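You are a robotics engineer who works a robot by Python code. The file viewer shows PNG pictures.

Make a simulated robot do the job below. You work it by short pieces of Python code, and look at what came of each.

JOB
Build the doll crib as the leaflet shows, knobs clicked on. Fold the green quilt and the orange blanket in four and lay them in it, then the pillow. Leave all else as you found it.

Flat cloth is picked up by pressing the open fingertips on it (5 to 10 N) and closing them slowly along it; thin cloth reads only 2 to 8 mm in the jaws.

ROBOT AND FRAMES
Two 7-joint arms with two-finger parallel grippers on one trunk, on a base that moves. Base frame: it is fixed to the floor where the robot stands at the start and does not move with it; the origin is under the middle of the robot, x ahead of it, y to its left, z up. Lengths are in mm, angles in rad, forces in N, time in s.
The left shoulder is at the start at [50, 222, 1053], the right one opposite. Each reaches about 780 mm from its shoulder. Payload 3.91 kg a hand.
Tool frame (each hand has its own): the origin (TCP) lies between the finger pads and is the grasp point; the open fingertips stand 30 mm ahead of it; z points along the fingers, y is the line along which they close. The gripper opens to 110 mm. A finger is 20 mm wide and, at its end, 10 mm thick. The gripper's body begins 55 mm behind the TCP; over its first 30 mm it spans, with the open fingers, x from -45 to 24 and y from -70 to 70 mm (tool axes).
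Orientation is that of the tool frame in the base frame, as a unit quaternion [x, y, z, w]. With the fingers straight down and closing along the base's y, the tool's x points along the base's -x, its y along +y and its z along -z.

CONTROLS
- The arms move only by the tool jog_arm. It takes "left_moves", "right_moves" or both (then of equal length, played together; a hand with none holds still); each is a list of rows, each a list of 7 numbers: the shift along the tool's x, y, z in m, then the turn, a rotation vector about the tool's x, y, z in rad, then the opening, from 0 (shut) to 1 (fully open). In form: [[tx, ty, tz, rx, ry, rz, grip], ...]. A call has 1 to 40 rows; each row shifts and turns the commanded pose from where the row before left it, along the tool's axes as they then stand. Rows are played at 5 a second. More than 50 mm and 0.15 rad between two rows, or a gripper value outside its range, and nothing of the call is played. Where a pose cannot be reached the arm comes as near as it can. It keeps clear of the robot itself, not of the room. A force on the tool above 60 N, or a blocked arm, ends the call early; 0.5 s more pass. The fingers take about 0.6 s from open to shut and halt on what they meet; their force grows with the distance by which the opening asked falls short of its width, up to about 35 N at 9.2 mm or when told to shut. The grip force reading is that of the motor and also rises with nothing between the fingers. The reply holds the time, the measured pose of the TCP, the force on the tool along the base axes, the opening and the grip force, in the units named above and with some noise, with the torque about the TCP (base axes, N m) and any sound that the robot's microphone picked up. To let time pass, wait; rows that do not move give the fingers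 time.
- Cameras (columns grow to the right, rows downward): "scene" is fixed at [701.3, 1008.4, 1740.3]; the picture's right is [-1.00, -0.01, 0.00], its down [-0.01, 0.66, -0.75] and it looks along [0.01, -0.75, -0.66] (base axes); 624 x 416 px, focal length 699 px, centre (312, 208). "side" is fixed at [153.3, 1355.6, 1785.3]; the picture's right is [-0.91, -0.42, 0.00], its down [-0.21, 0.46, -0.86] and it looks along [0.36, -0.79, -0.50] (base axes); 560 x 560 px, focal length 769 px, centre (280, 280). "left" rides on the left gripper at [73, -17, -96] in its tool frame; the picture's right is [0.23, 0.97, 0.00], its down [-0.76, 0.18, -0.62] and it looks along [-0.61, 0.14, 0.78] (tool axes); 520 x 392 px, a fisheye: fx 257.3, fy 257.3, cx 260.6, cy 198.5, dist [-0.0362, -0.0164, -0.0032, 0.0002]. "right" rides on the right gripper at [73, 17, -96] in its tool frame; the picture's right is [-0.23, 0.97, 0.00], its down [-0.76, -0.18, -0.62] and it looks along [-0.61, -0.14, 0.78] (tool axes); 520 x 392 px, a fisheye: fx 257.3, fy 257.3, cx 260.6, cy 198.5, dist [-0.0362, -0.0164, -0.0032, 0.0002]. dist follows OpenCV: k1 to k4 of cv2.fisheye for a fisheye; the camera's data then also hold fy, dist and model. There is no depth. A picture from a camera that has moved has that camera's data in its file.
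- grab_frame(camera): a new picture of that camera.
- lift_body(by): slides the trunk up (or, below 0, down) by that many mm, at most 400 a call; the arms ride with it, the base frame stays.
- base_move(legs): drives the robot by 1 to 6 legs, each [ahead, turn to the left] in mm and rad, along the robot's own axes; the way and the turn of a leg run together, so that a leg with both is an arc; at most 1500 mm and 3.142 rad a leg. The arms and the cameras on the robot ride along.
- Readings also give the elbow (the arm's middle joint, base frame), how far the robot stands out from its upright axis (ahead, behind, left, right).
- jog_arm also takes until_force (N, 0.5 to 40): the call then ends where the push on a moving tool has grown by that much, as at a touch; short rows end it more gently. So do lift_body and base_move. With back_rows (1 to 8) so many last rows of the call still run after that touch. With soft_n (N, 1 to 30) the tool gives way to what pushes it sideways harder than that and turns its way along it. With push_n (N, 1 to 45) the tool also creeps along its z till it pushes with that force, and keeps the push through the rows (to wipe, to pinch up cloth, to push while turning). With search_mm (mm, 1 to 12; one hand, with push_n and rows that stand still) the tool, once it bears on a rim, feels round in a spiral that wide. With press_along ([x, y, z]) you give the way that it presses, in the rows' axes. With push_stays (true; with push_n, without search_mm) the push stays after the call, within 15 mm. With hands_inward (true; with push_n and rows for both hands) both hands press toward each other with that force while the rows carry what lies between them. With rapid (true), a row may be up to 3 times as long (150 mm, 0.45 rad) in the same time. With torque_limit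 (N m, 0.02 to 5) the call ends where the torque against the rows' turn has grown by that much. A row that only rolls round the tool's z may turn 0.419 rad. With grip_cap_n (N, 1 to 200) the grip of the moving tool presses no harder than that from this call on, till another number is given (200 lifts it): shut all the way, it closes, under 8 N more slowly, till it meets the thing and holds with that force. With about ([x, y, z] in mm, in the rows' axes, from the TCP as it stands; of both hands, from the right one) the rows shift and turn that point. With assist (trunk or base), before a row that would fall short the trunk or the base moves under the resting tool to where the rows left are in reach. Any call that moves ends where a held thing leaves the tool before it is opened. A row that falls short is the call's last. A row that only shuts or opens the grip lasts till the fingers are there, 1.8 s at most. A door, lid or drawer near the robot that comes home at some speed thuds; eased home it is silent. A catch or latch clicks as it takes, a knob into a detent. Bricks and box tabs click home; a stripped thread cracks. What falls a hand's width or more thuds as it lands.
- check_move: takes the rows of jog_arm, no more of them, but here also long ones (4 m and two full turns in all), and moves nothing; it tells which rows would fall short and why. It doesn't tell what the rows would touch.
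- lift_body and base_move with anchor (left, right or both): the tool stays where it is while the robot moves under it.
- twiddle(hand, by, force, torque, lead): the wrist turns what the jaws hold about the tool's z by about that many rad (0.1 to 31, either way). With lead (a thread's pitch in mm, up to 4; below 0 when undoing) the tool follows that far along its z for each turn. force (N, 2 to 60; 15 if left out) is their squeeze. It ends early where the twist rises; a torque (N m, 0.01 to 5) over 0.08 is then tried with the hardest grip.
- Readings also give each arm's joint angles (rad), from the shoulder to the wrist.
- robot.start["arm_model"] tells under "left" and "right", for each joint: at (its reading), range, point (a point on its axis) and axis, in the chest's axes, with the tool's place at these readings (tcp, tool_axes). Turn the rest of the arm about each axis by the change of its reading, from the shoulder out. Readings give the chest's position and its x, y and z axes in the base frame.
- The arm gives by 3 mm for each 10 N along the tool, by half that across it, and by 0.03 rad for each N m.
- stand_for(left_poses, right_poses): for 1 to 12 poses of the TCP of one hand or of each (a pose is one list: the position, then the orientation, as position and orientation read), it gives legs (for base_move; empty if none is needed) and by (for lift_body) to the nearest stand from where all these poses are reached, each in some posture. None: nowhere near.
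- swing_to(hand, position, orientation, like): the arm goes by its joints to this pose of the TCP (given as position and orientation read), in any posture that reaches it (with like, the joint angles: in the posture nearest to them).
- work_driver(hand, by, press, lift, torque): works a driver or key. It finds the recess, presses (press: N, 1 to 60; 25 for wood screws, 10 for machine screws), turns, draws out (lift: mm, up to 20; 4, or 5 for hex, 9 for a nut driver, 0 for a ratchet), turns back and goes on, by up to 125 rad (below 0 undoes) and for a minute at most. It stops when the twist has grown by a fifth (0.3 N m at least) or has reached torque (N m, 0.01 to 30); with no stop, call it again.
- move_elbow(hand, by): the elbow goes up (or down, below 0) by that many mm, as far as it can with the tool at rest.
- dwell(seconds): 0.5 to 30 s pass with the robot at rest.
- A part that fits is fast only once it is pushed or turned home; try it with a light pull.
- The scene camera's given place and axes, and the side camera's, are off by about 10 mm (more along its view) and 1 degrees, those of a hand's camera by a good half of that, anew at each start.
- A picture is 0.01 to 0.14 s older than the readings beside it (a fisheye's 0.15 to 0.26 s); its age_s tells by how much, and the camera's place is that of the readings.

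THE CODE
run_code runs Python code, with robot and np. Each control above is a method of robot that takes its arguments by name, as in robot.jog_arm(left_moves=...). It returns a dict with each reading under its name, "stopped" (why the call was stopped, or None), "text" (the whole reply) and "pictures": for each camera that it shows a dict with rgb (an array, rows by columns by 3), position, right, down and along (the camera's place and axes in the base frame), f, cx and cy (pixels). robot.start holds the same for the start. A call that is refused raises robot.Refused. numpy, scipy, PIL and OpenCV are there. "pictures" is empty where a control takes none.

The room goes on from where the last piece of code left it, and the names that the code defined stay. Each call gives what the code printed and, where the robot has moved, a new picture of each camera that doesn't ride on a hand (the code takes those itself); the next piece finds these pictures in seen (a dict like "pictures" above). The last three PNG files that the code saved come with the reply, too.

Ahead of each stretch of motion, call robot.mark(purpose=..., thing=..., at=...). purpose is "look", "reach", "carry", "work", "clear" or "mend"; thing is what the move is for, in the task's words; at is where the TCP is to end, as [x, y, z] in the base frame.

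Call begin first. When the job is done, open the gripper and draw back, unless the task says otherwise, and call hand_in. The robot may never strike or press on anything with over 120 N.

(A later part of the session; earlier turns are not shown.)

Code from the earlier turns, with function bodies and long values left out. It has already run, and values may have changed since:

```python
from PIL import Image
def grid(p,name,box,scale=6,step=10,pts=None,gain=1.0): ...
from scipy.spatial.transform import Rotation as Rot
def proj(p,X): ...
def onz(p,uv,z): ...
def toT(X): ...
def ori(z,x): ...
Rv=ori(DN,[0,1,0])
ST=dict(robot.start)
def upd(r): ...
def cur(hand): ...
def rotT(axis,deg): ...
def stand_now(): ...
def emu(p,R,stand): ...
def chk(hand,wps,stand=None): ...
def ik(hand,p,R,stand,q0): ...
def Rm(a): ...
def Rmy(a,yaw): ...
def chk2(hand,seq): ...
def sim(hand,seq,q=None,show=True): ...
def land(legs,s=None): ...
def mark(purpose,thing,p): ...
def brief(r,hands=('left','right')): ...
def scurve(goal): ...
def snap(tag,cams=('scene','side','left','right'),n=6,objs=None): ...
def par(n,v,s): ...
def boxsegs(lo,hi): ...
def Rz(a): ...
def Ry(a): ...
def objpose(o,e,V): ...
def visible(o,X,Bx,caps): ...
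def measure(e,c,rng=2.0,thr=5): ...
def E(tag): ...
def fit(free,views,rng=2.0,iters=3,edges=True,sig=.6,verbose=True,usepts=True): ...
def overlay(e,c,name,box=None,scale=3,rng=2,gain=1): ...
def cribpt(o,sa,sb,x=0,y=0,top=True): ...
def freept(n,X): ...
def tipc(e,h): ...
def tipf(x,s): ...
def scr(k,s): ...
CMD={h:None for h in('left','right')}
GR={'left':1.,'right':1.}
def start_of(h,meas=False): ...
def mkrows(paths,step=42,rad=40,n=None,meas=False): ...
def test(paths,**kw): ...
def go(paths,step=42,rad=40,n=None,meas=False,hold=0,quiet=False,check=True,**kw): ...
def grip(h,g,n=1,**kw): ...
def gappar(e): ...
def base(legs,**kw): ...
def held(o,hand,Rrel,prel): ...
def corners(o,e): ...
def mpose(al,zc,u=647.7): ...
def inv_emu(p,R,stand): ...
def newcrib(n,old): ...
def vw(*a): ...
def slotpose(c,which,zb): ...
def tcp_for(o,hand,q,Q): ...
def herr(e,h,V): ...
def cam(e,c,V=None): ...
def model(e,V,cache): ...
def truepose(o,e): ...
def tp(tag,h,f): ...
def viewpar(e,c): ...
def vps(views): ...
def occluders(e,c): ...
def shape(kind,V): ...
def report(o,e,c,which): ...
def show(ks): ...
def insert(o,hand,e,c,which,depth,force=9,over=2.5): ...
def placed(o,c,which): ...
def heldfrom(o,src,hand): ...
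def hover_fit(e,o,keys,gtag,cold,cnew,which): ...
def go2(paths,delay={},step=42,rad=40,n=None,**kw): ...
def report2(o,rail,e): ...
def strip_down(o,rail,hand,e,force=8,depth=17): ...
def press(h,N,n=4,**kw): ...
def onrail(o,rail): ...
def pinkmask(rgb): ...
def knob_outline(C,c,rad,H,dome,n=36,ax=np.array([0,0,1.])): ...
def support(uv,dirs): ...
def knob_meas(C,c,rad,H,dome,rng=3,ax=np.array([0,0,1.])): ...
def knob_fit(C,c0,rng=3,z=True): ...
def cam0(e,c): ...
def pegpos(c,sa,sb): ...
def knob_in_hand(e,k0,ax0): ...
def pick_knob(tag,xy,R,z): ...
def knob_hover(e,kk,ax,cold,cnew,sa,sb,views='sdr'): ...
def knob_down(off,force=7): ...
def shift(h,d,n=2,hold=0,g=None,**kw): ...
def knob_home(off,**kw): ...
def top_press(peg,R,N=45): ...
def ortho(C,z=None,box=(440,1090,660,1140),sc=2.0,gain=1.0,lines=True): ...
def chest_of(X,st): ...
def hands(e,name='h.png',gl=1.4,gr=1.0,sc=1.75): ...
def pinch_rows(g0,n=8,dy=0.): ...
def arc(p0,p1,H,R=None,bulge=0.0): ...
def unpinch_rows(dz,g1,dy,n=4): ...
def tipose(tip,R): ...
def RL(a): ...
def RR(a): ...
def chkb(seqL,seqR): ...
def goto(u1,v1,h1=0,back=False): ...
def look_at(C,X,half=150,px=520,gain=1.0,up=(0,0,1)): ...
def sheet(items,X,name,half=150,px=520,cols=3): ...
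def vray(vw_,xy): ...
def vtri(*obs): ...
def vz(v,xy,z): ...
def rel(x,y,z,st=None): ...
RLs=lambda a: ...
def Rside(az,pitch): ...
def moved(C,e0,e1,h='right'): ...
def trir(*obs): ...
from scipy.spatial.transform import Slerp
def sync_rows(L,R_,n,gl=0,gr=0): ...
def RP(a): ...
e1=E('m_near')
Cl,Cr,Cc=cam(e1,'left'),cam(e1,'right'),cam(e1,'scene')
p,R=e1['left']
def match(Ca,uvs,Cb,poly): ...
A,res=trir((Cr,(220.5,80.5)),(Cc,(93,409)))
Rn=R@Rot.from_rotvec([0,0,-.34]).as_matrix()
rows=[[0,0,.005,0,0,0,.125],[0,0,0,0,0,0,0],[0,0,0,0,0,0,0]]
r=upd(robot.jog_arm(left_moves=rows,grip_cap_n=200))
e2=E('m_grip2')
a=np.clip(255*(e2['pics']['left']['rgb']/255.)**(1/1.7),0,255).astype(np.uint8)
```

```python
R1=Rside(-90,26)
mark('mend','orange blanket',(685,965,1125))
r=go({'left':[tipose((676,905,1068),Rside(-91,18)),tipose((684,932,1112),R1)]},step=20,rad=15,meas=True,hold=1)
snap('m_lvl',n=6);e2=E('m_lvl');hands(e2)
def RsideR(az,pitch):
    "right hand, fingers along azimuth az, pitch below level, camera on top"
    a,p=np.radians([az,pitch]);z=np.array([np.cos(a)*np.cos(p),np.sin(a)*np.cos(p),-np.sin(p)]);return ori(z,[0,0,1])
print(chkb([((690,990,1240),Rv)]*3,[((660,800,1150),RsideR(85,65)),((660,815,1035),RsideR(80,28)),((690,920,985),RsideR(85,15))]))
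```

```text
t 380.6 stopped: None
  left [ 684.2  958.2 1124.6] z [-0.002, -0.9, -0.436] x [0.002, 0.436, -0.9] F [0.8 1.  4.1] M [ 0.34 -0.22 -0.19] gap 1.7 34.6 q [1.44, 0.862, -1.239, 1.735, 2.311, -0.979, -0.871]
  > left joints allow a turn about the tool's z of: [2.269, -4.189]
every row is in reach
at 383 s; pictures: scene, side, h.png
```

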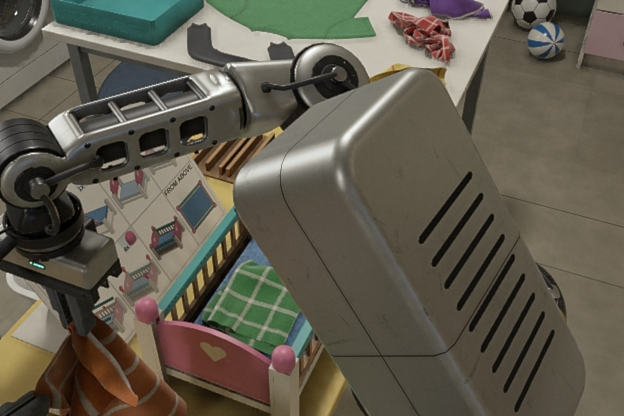

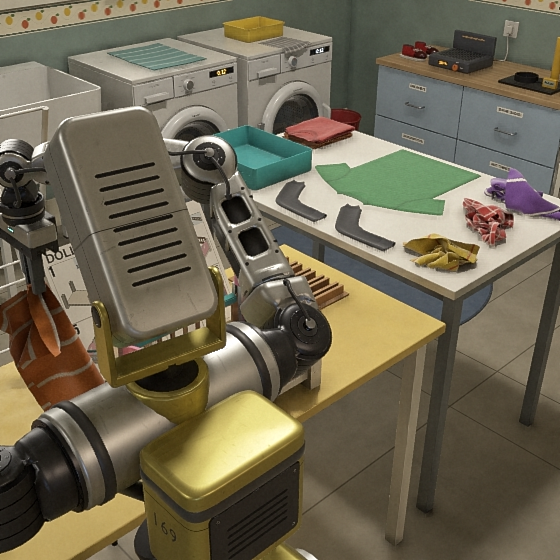

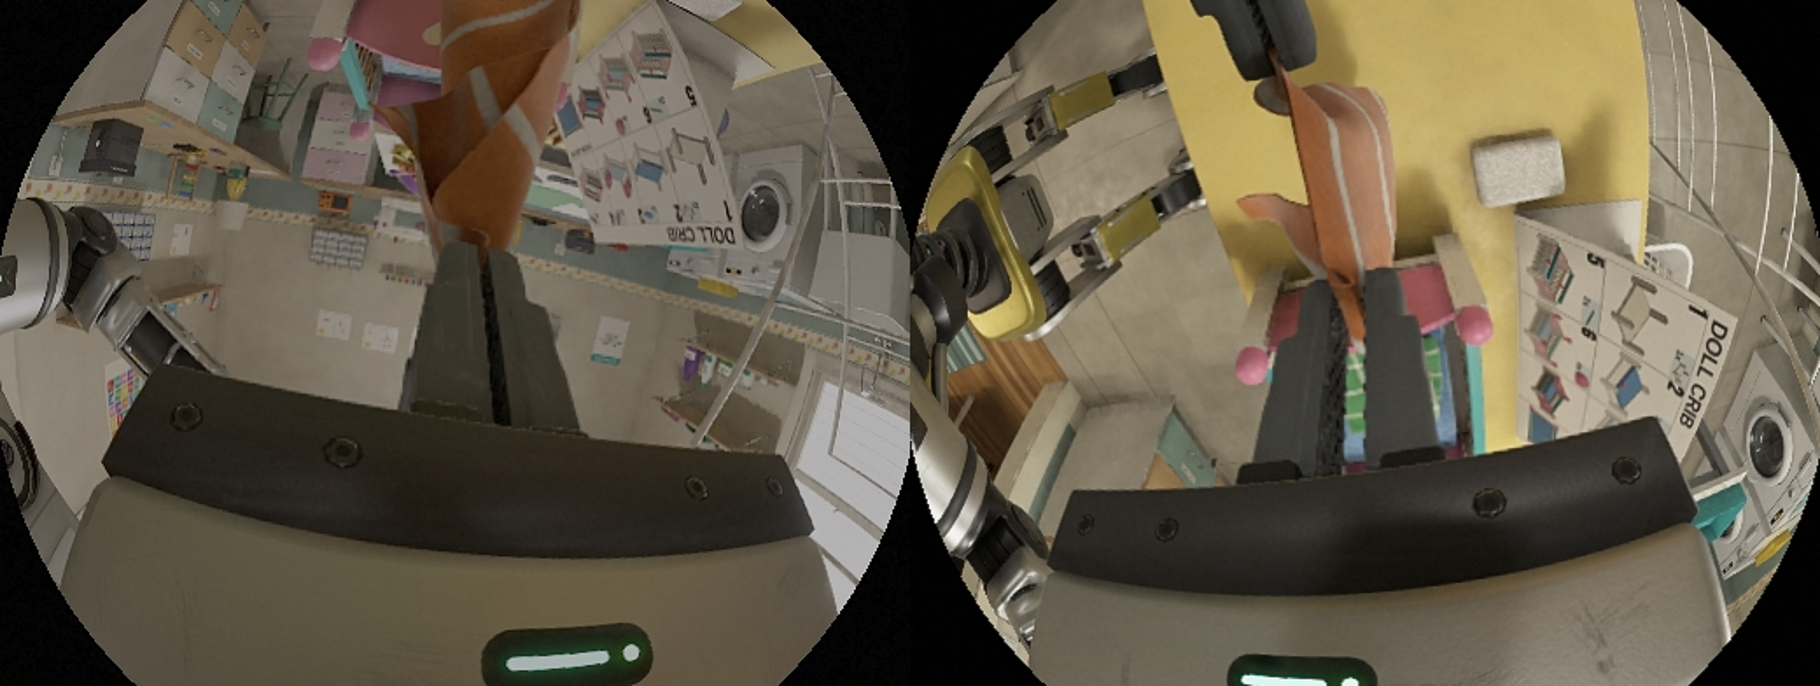

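```python
Lp=[tipose((686,935,1140),Rside(-90,35)),tipose((688,925,1170),Rside(-90,53)),tipose((690,910,1195),Rside(-90,72)),tipose((690,900,1208),Rv)]
Rp=[((680,800,1160),RsideR(90,79)),((672,770,1120),RsideR(88,62)),((668,760,1070),RsideR(86,45)),((668,765,1025),RsideR(84,30))]
rows=sync_rows(Lp,Rp,14,gl=0,gr=.25)
for k in rows: A=np.array(rows[k]);print(k,np.linalg.norm(A[:,:3],axis=1).max(),np.linalg.norm(A[:,3:6],axis=1).max())
rows['left_moves']=[[0,0,0,0,0,0,0]]+rows['left_moves']+[[0,0,0,0,0,0,0]]*4
rows['right_moves']=[[0,0,0,0,0,0,.25]]+rows['right_moves']+[[0,0,0,0,0,0,.25]]*4
t=robot.check_move(**rows)['text'];print(t)
if 'every row' in t:
    mark('mend','orange blanket',(690,862,980))
    r=upd(robot.jog_arm(**rows,grip_cap_n=200));GR['right']=.25;CMD['left']=CMD['right']=None;brief(r)
    print(toT(ST['right_elbow']))
    snap('m_show2',n=8);e=E('m_show2');hands(e)
    grid(e['pics']['side'],'d.png',(0,260,110,430),6,gain=1.3)
```

```text
left_moves 0.013302332571590436 0.10203463319351498
right_moves 0.01758976447793345 0.09191915755164838
every row is in reach
t 387.5 stopped: None
  left [ 690.2  900.5 1238.1] z [-0.002, 0.001, -1.0] x [0.0, 1.0, 0.001] F [-1.2  1.4  0.9] M [-0.24 -0.1  -0.08] gap 1.7 35.4 q [2.145, 0.068, -1.569, 0.965, 2.039, -1.918, -0.578]
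  right [ 667.8  764.  1025.2] z [0.095, 0.859, -0.503] x [0.056, 0.5, 0.864] F [-0.7 -1.7  0.3] M [ 0.07 -0.09 -0.01] gap 27.6 0.1 q [1.621, 1.075, -1.765, 1.85, -0.642, 0.752, -1.19]
  > left joints allow a turn about the tool's z of: [2.443, -3.84]
  > right joints allow a turn about the tool's z of: [4.712, -1.92]
[ 430.13  418.03 1164.  ]
at 393 s; pictures: scene, side, h.png, d.png
```

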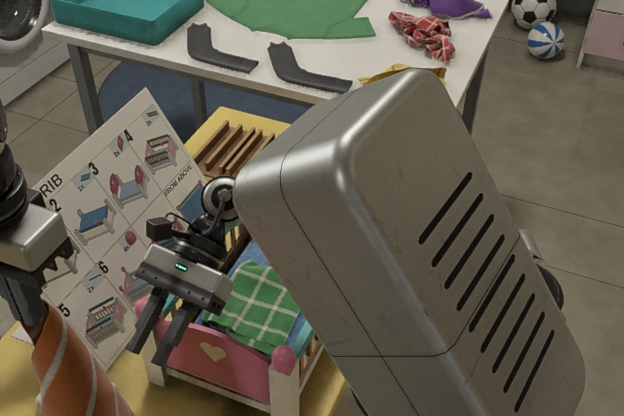

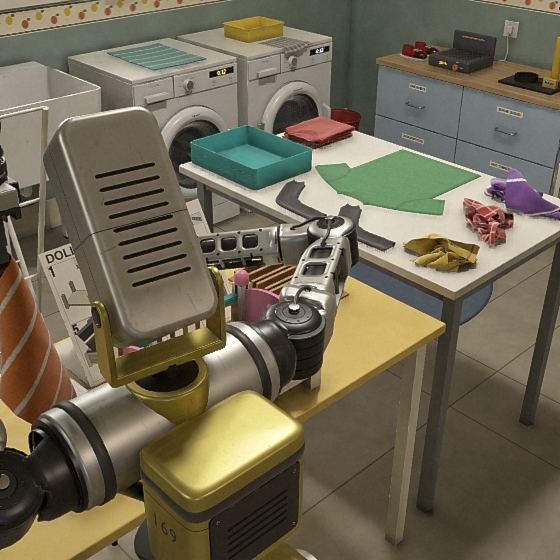

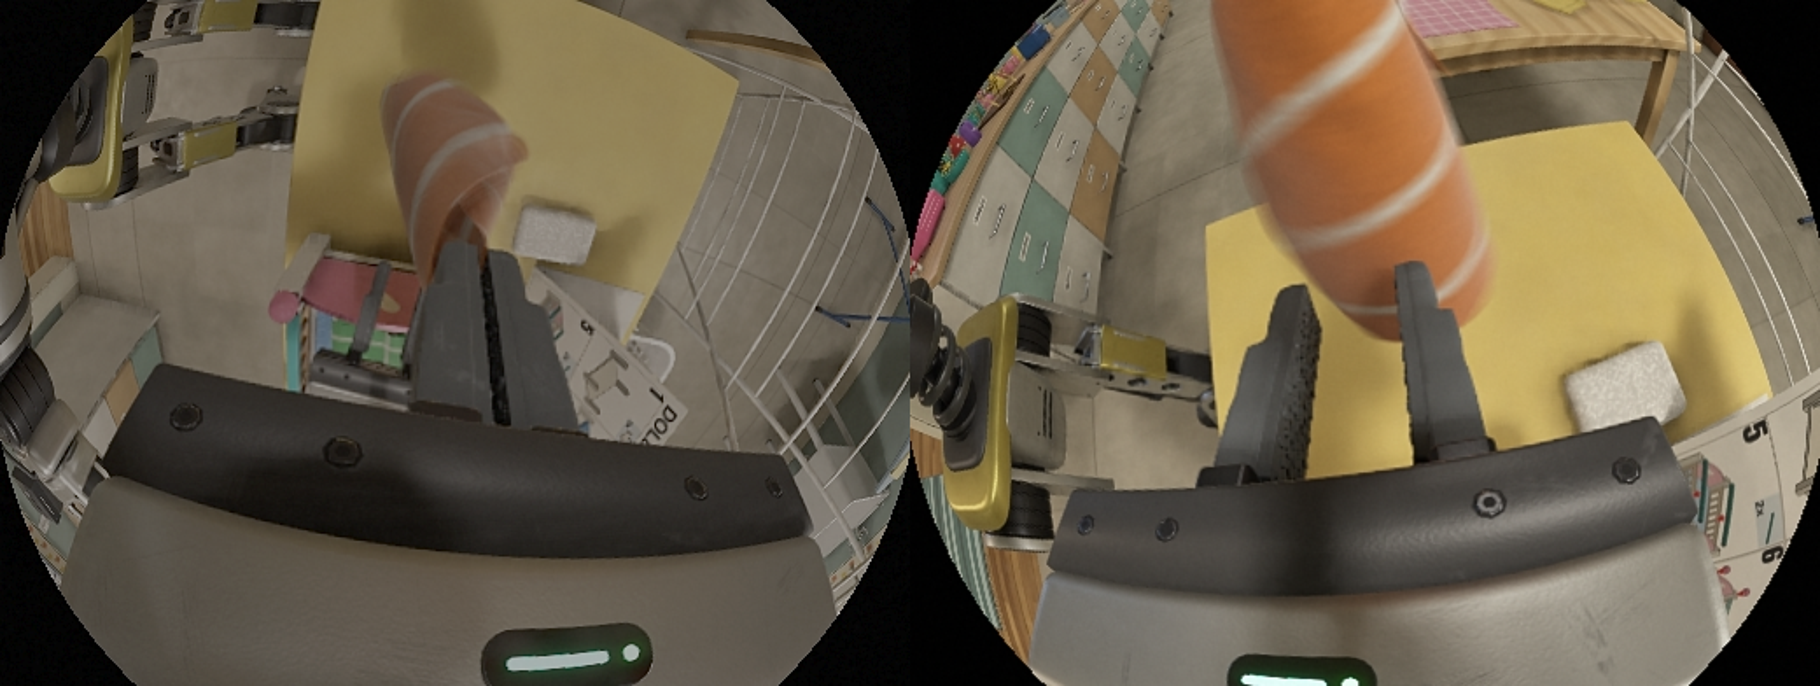

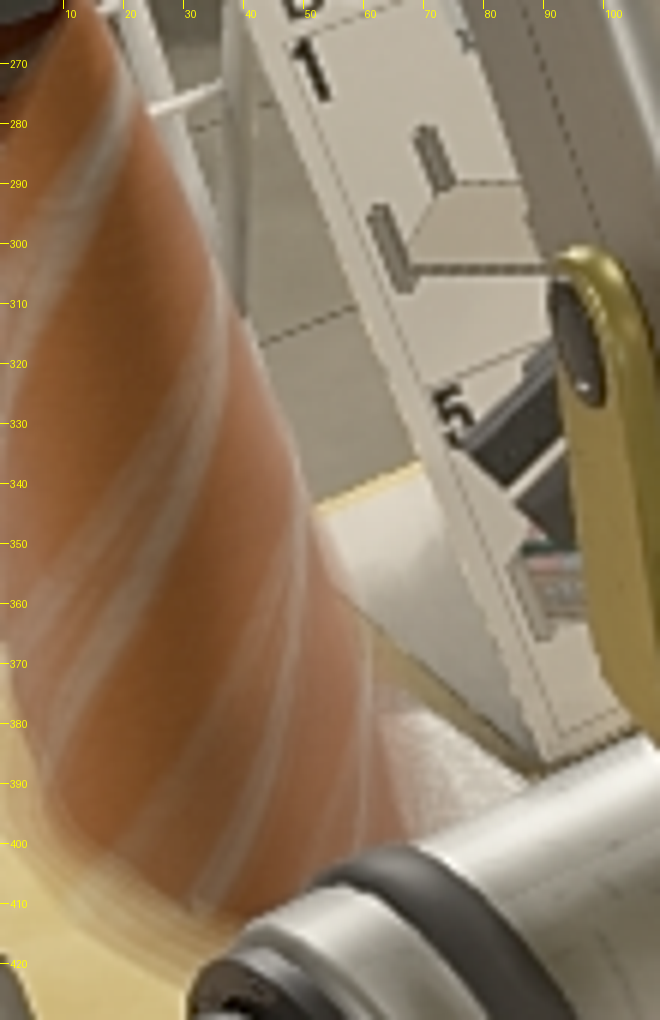

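```python
r=upd(robot.dwell(seconds=4));brief(r)
snap('m_show3');e=E('m_show3')
hands(e,'h.png')
C=cam(e,'side');Cs=cam(e,'scene')
a,i1=look_at(C,(690,900,1060),half=230,px=700,gain=1.2)
b,i2=look_at(Cs,(690,900,1060),half=230,px=700,gain=1.2)
Image.fromarray(np.concatenate([a,b],1)).save('ss.png')
```

```text
t 398.4 stopped: None
  left [ 690.3  900.5 1238.1] z [-0.003, -0.001, -1.0] x [-0.002, 1.0, -0.001] F [-1.1  1.5  1. ] M [-0.22 -0.09 -0.08] gap 1.7 34.8 q [2.145, 0.068, -1.569, 0.965, 2.039, -1.918, -0.578]
  right [ 667.8  764.1 1025.3] z [0.093, 0.858, -0.505] x [0.056, 0.502, 0.863] F [-0.6 -1.7  0.3] M [ 0.08 -0.06 -0.01] gap 27.6 0.0 q [1.621, 1.075, -1.765, 1.85, -0.642, 0.752, -1.19]
at 398 s; pictures: scene, side, h.png, ss.png
```

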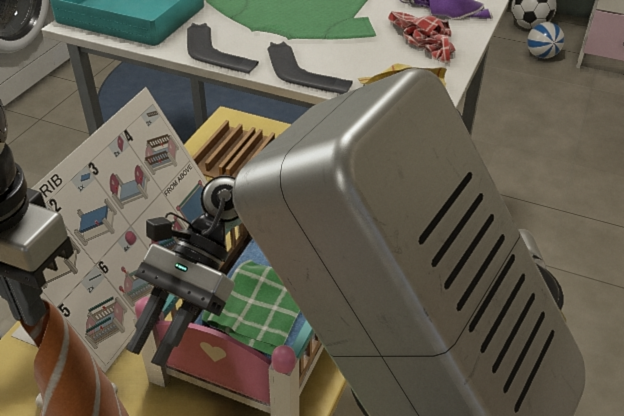

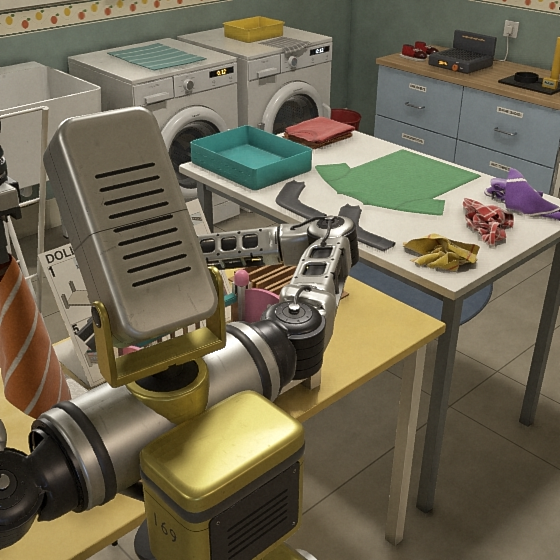

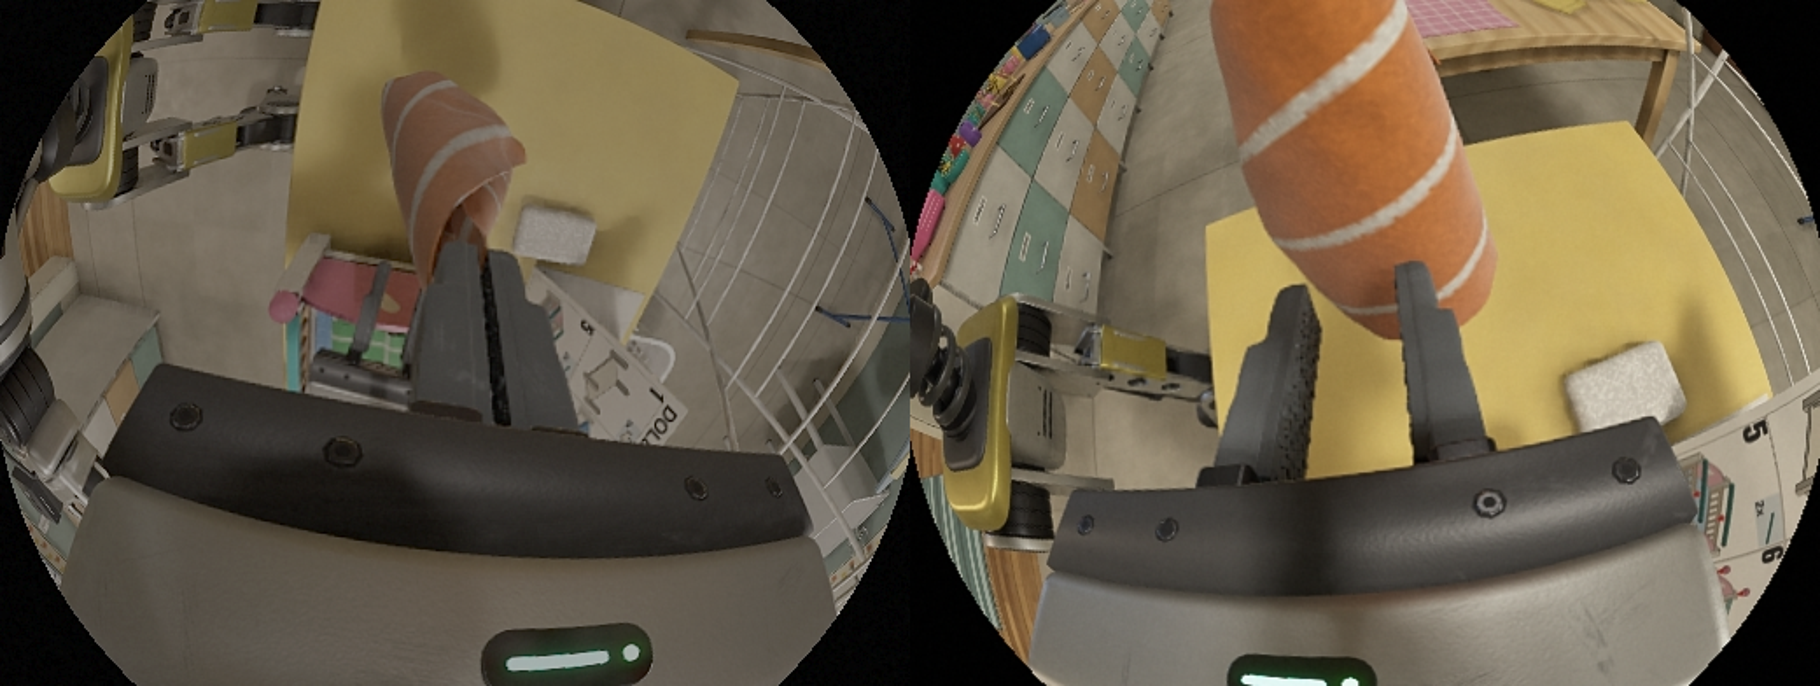

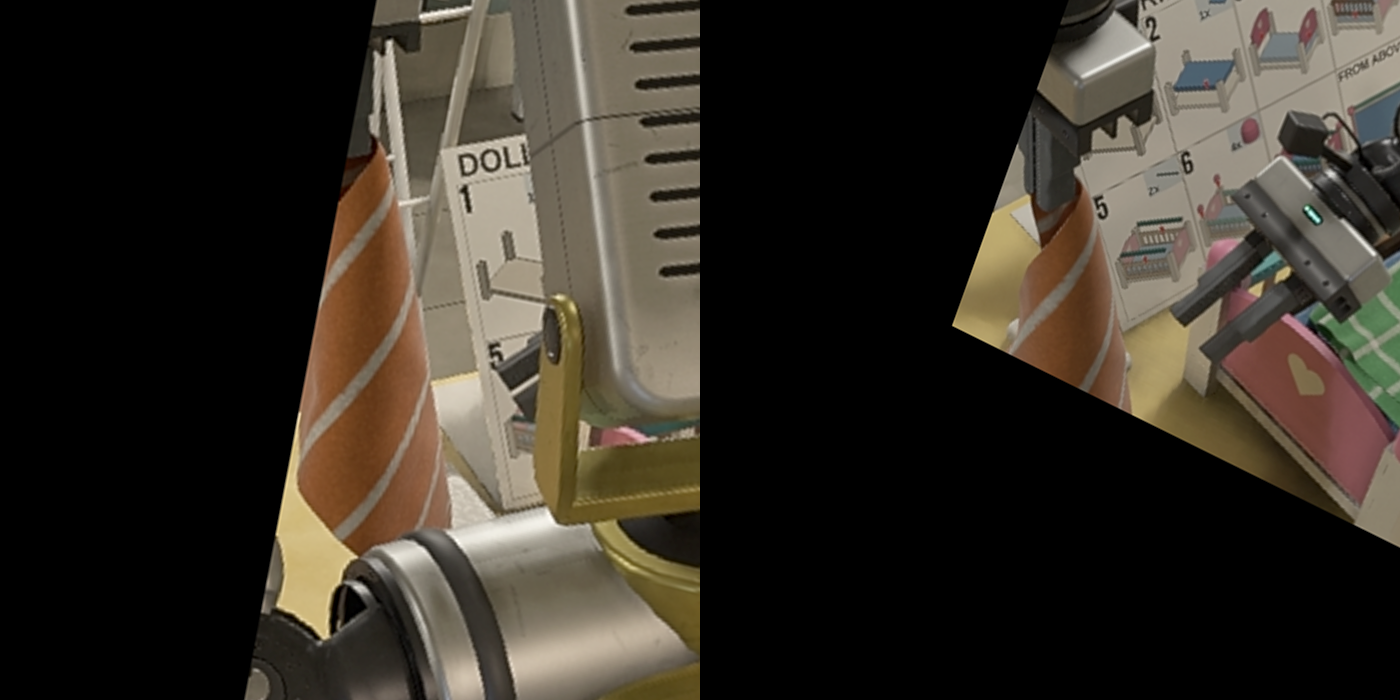

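```python
e=E('m_show3')
grid(e['pics']['left'],'a.png',(195,25,335,185),scale=7,gain=1.6)
grid(e['pics']['side'],'b.png',(0,240,110,440),scale=5.5,gain=1.3)
grid(e['pics']['scene'],'c.png',(0,270,160,416),scale=6,gain=1.3)
CL=cam(e,'left');print(CL['position'])
for z in(1050,1030,1010,990): print(z,onz(CL,(299,91),z))
```

```text
[ 667.58  966.22 1334.73]
1050 [ 726.53  908.91 1050.  ]
1030 [ 730.67  904.89 1030.  ]
1010 [ 734.81  900.86 1010.  ]
990 [738.95 896.84 990.  ]
at 398 s; pictures: a.png, b.png, c.png
```

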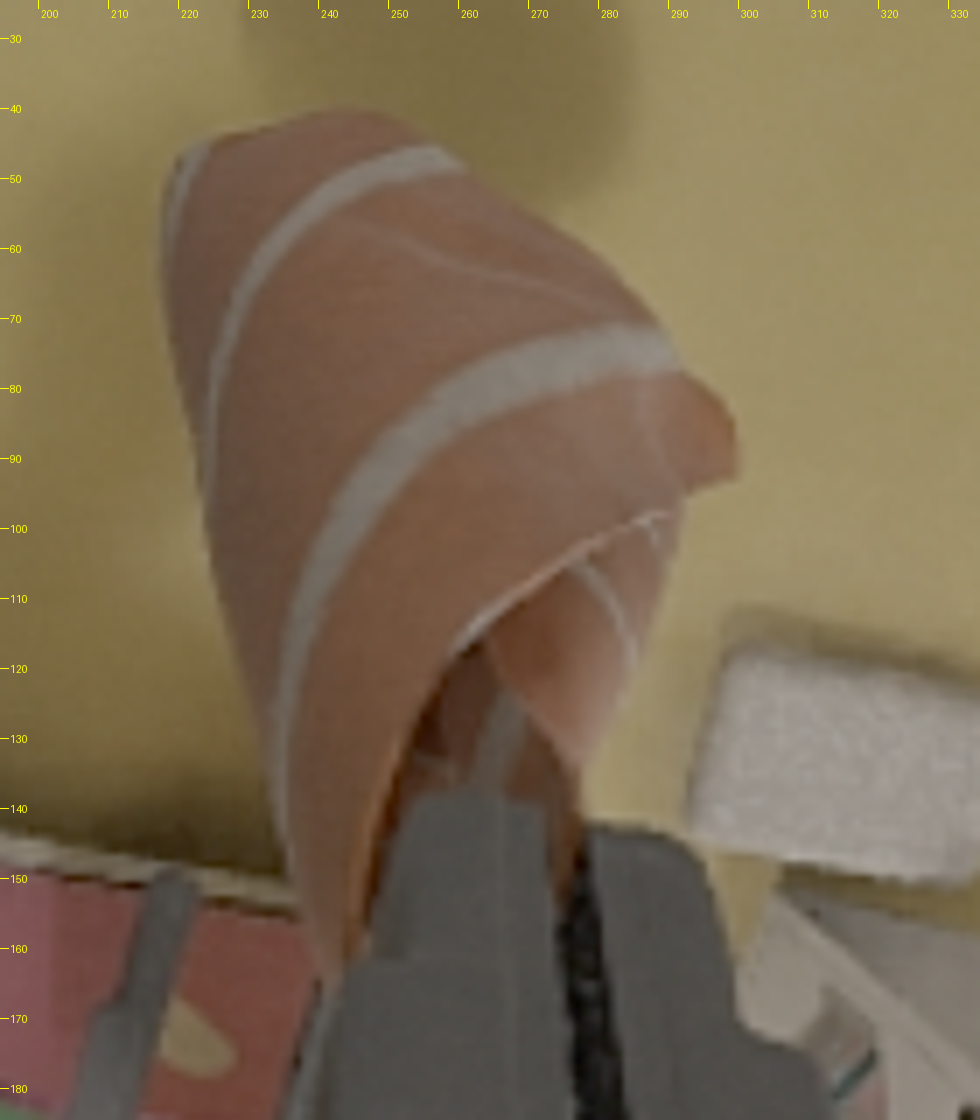

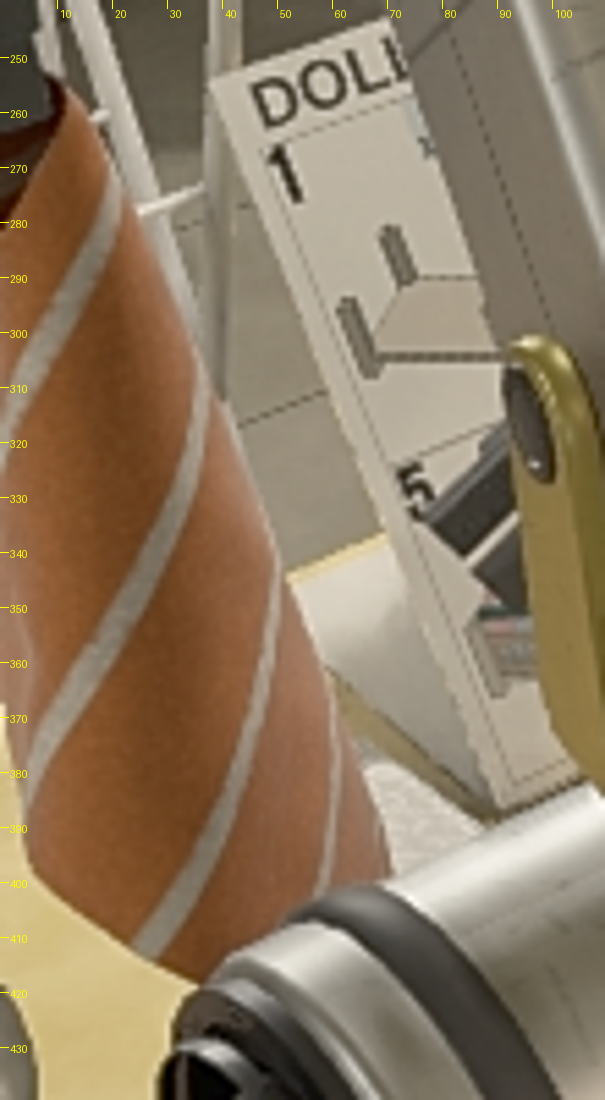

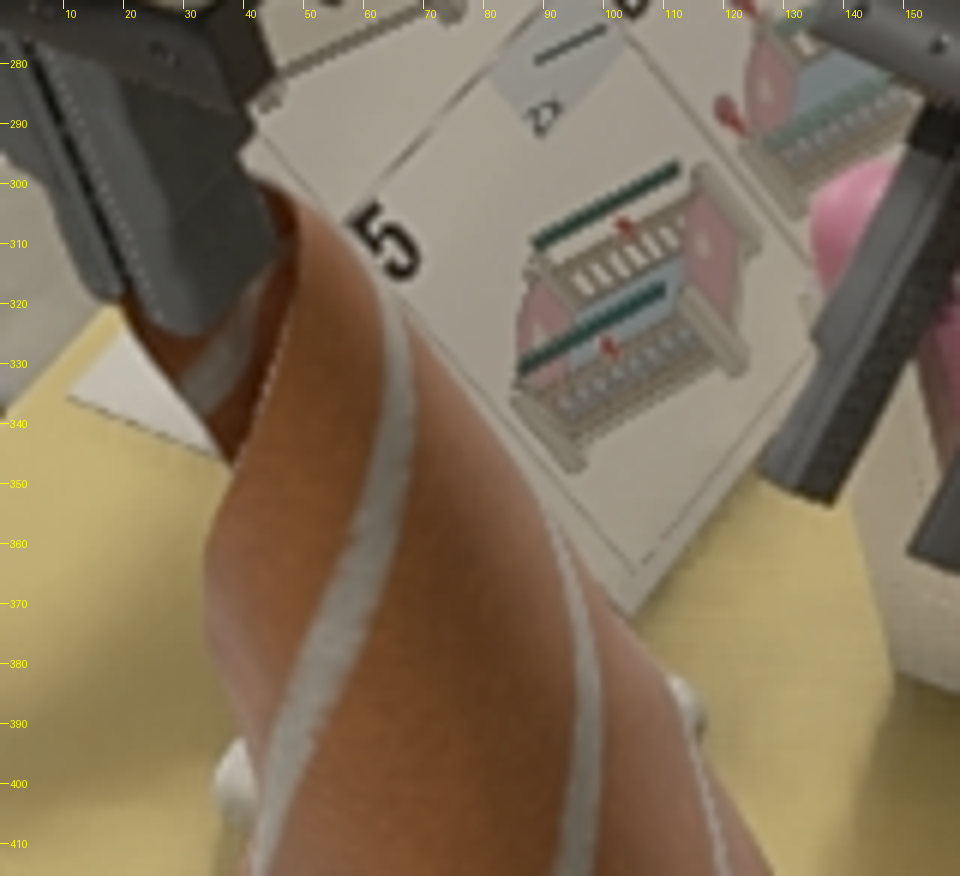

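```python
CR=cam(e,'right');print(CR['position'])
pts=[onz(CL,(299,92),z) for z in (1130,1100,1070,1050,1030,1010,990)]
uv=proj(CR,np.array(pts));print(np.array(pts).round(0),uv.round(0))
grid(e['pics']['right'],'a.png',(150,0,370,210),scale=5,pts=uv,gain=1.1)
a,i1=look_at(CR,(690,900,1020),half=200,px=900,gain=1.0)
Image.fromarray(a).save('b.png')
```

```text
[ 683.56  719.19 1139.85]
[[ 710.  924. 1130.]
 [ 716.  918. 1100.]
 [ 723.  912. 1070.]
 [ 727.  908. 1050.]
 [ 731.  904. 1030.]
 [ 735.  900. 1010.]
 [ 739.  895.  990.]] [[235. -72.]
 [254. -47.]
 [272. -18.]
 [283.   2.]
 [293.  22.]
 [301.  41.]
 [309.  60.]]
at 398 s; pictures: a.png, b.png
```

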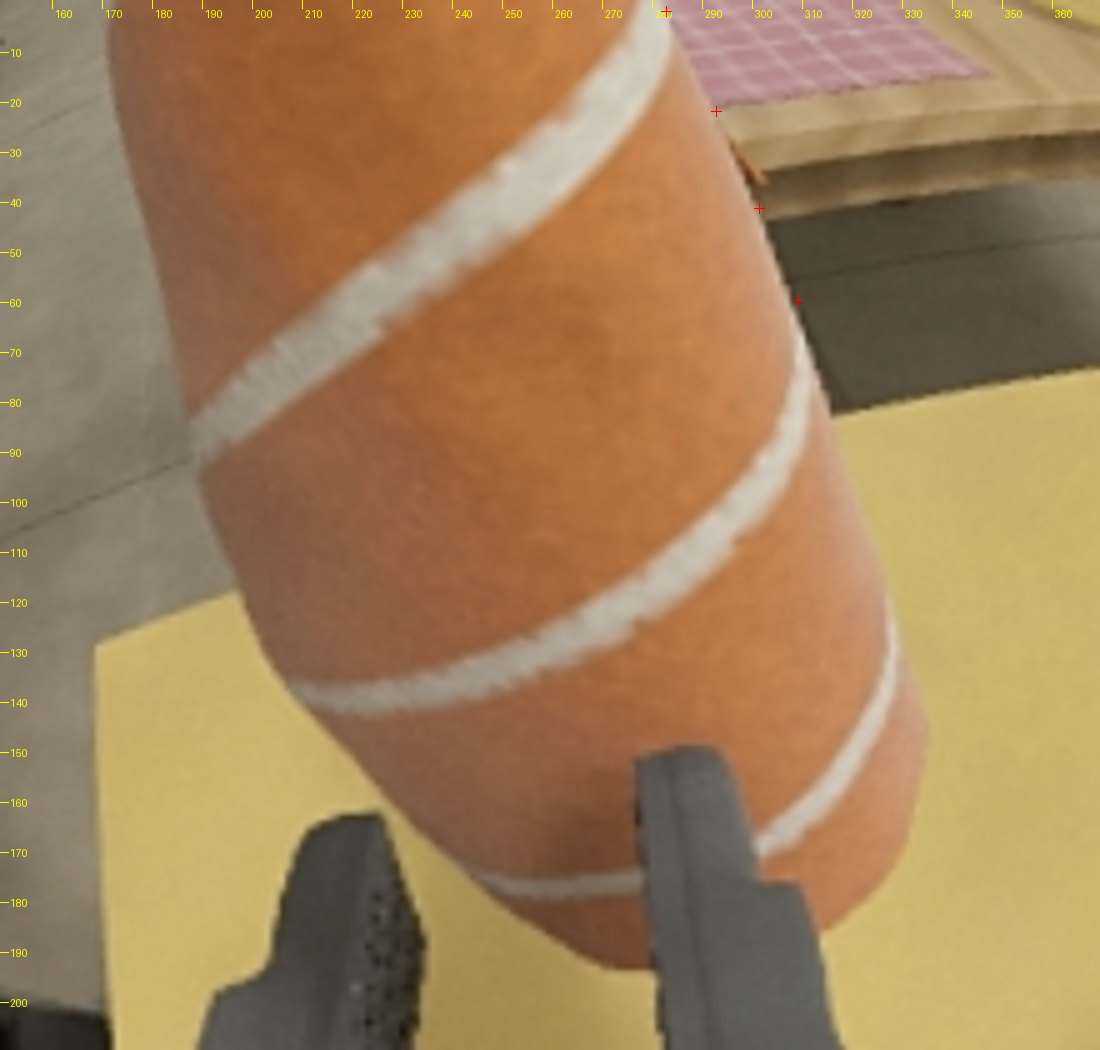

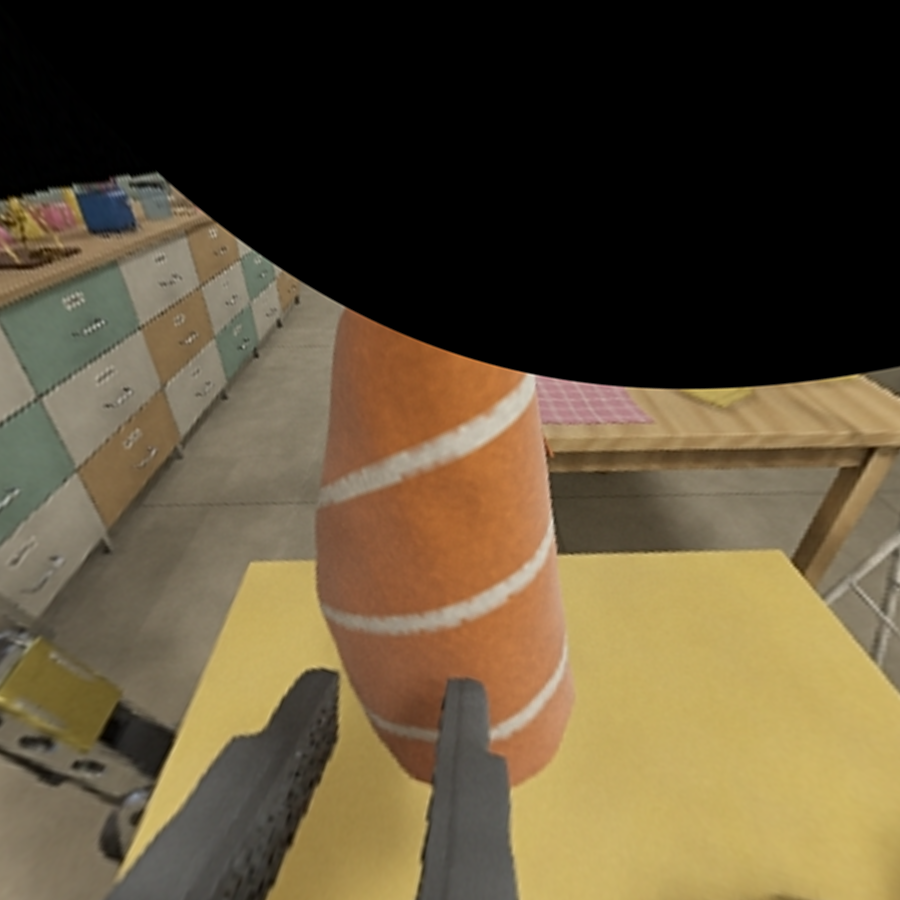

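```python
print(trir((CL,(299.5,92.5)),(CR,(302.5,35.5))))
def LH(yaw,tilt): return rotT([0,0,1],yaw)@Rv@Rot.from_euler('y',tilt,degrees=True).as_matrix()
tip0=cur('left')[0]+30*cur('left')[1][:,2]
seq=[]
for s in np.linspace(0,1,9)[1:]:
    R=LH(180*s,45*max(0,(s-.5)/.5)**1.3);seq.append(tipose(tip0+s*np.array([-15,-25,5]),R))
Rr=RsideR(25,20)
print(chkb(seq,[((640,775,1035),RsideR(55,25))]*4+[((580,795,1050),Rr)]*4))
print(stand_now(),ST['left_elbow'] if 'left_elbow' in ST else [k for k in ST])
```

```text
(array([ 735.8,  900. , 1015.6]), [1.0, 1.0])
right hand would fall short: row 5, 6, 7, 8 (row 5: joint 4 at its end (1 is at the shoulder); short by 40.0 mm and 0.314 rad; the last pose is in reach with the trunk moved by -250.0 mm; with assist the robot looks for a place from which the rows are in reach)
(np.float64(226.12234934659134), np.float64(894.7911337993788), np.float64(-0.5174623109617683), np.float64(1160.0999999999997)) [910.0, 833.0, 1322.0]
at 398 s; pictures: scene, side
```

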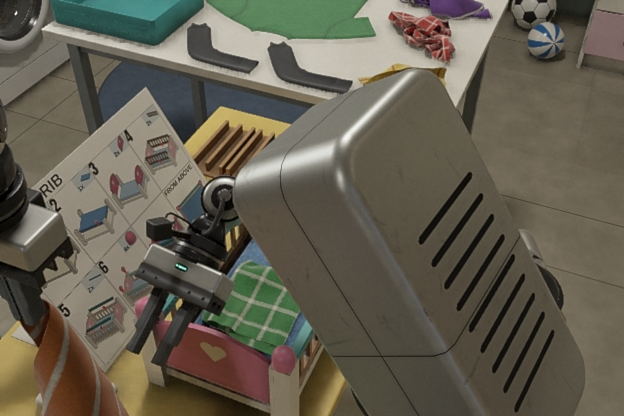

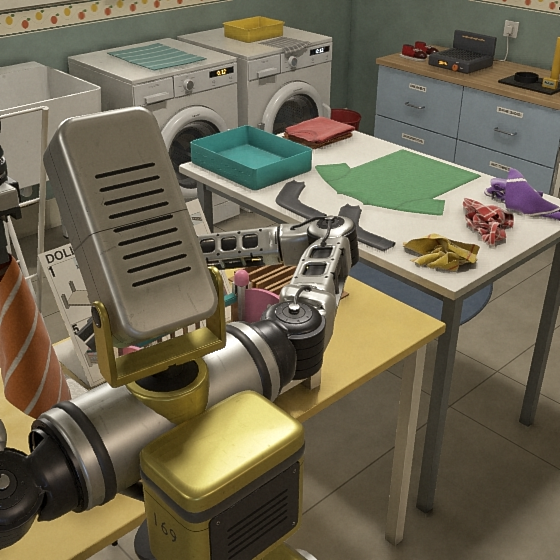

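```python
seq=[]
for s in np.linspace(0,1,9)[1:]:
    R=LH(180*s,45*max(0,(s-.5)/.5)**1.3);seq.append(tipose(tip0+np.array([45*max(0,(s-.5)/.5),-20*s,5*s]),R))
Rr=RsideR(55,20)
p0,R0=cur('right')
seqR=[(p0+(np.array([655,765,1050])-p0)*s,Slerp([0,1],Rot.from_matrix([R0,Rr]))(s).as_matrix()) for s in np.linspace(0,1,9)[1:]]
rows=sync_rows(seq,seqR,27,0,.25)
print(np.abs(np.array(rows['left_moves'])[:,3:6]).max(),max(np.linalg.norm(np.array(rows['left_moves'])[:,3:6],axis=1)))
t=robot.check_move(**rows)['text'];print(t)
if 'every row is in reach' in t:
    mark('mend','orange blanket',seq[-1][0])
    r=upd(robot.jog_arm(**rows));CMD['left']=CMD['right']=None;GR['left']=0;GR['right']=.25;brief(r)
    r=upd(robot.dwell(seconds=4))
    snap('m_show4');e=E('m_show4');hands(e,'h.png')
    C=cam(e,'side');Cs=cam(e,'scene')
    a,i1=look_at(C,(735,880,1060),half=230,px=700,gain=1.2)
    b,i2=look_at(Cs,(735,880,1060),half=230,px=700,gain=1.2)
    Image.fromarray(np.concatenate([a,b],1)).save('ss.png')
```

```text
0.12083048667653074 0.14216920174257366
every row is in reach
t 404.1 stopped: None
  left [ 734.7  901.5 1234.3] z [-0.005, -0.711, -0.703] x [0.002, -0.703, 0.711] F [1.  0.1 5.7] M [ 0.58 -0.02 -0.03] gap 1.7 35.0 q [2.03, 0.431, -1.63, 1.183, 2.461, -1.272, 2.363]
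  right [ 654.8  765.3 1049.8] z [0.534, 0.773, -0.343] x [0.199, 0.279, 0.939] F [-0.8 -1.7  1.1] M [-0.16  0.34  0.05] gap 27.6 0.0 q [2.21, 1.122, -2.487, 2.255, -1.107, -0.072, -0.442]
  > left joints allow a turn about the tool's z of: [5.585, -0.698]
  > right joints allow a turn about the tool's z of: [6.109, -2.793]
at 409 s; pictures: scene, side, h.png, ss.png
```

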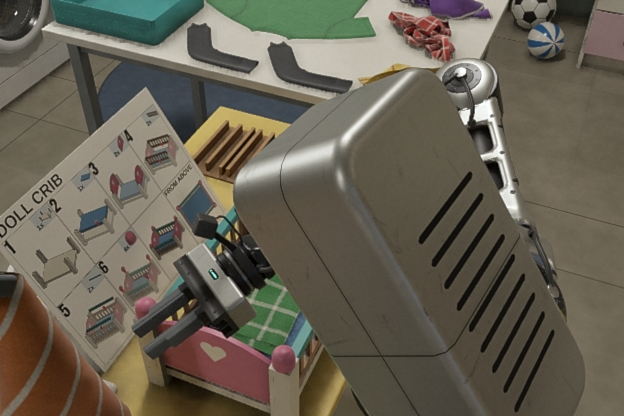

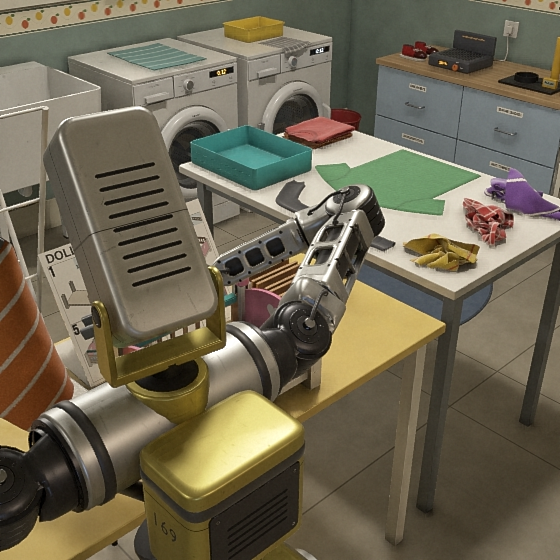

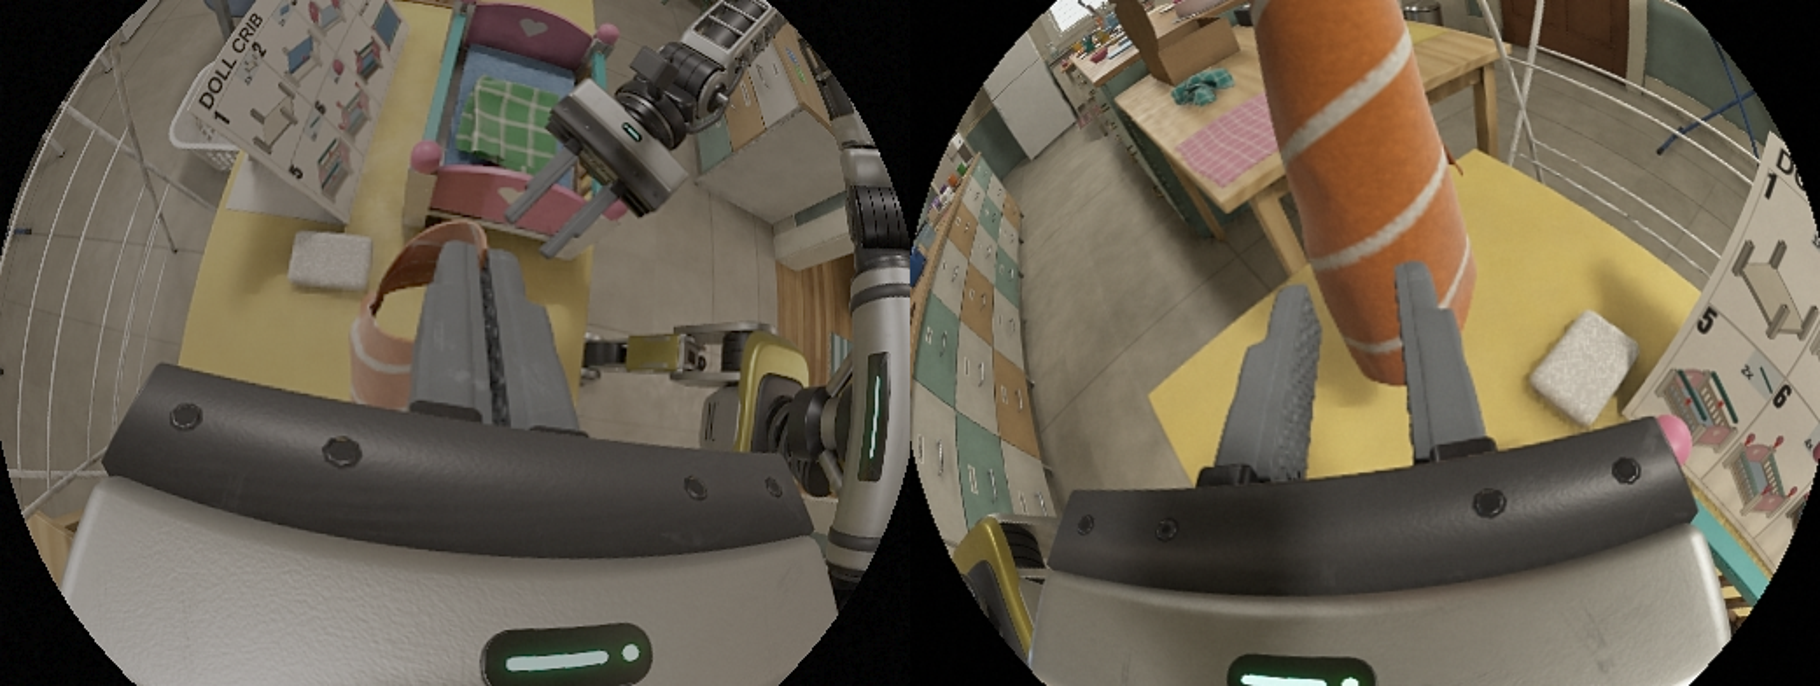

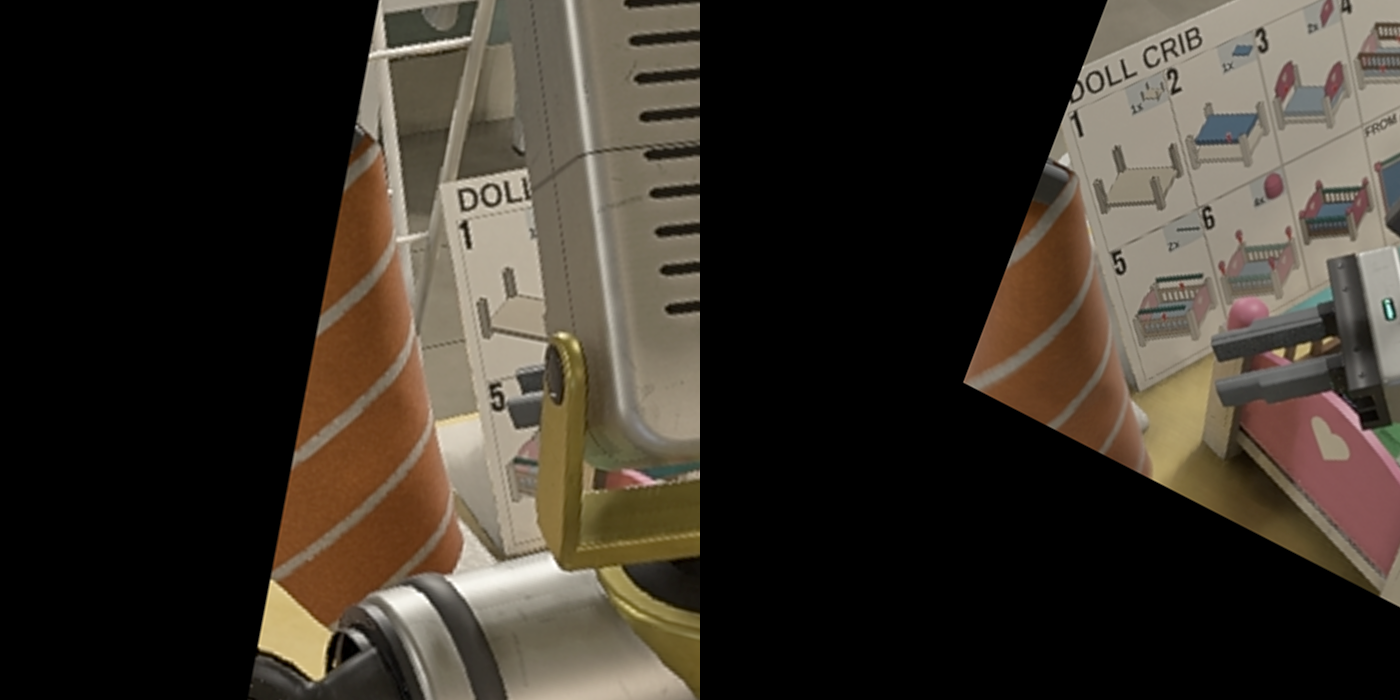

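```python
e=E('m_show4');CL=cam(e,'left');CR=cam(e,'right');print(CL['position'],CR['position'])
grid(e['pics']['left'],'a.png',(185,110,305,245),scale=8,gain=1.6)
grid(e['pics']['right'],'b.png',(180,0,350,230),scale=4.5,gain=1.0)
grid(e['pics']['right'],'c.png',(285,65,335,125),scale=15,gain=1.0)
```

```text
[ 756.94  924.97 1348.33] [ 636.32  702.57 1154.91]
at 409 s; pictures: a.png, b.png, c.png
```

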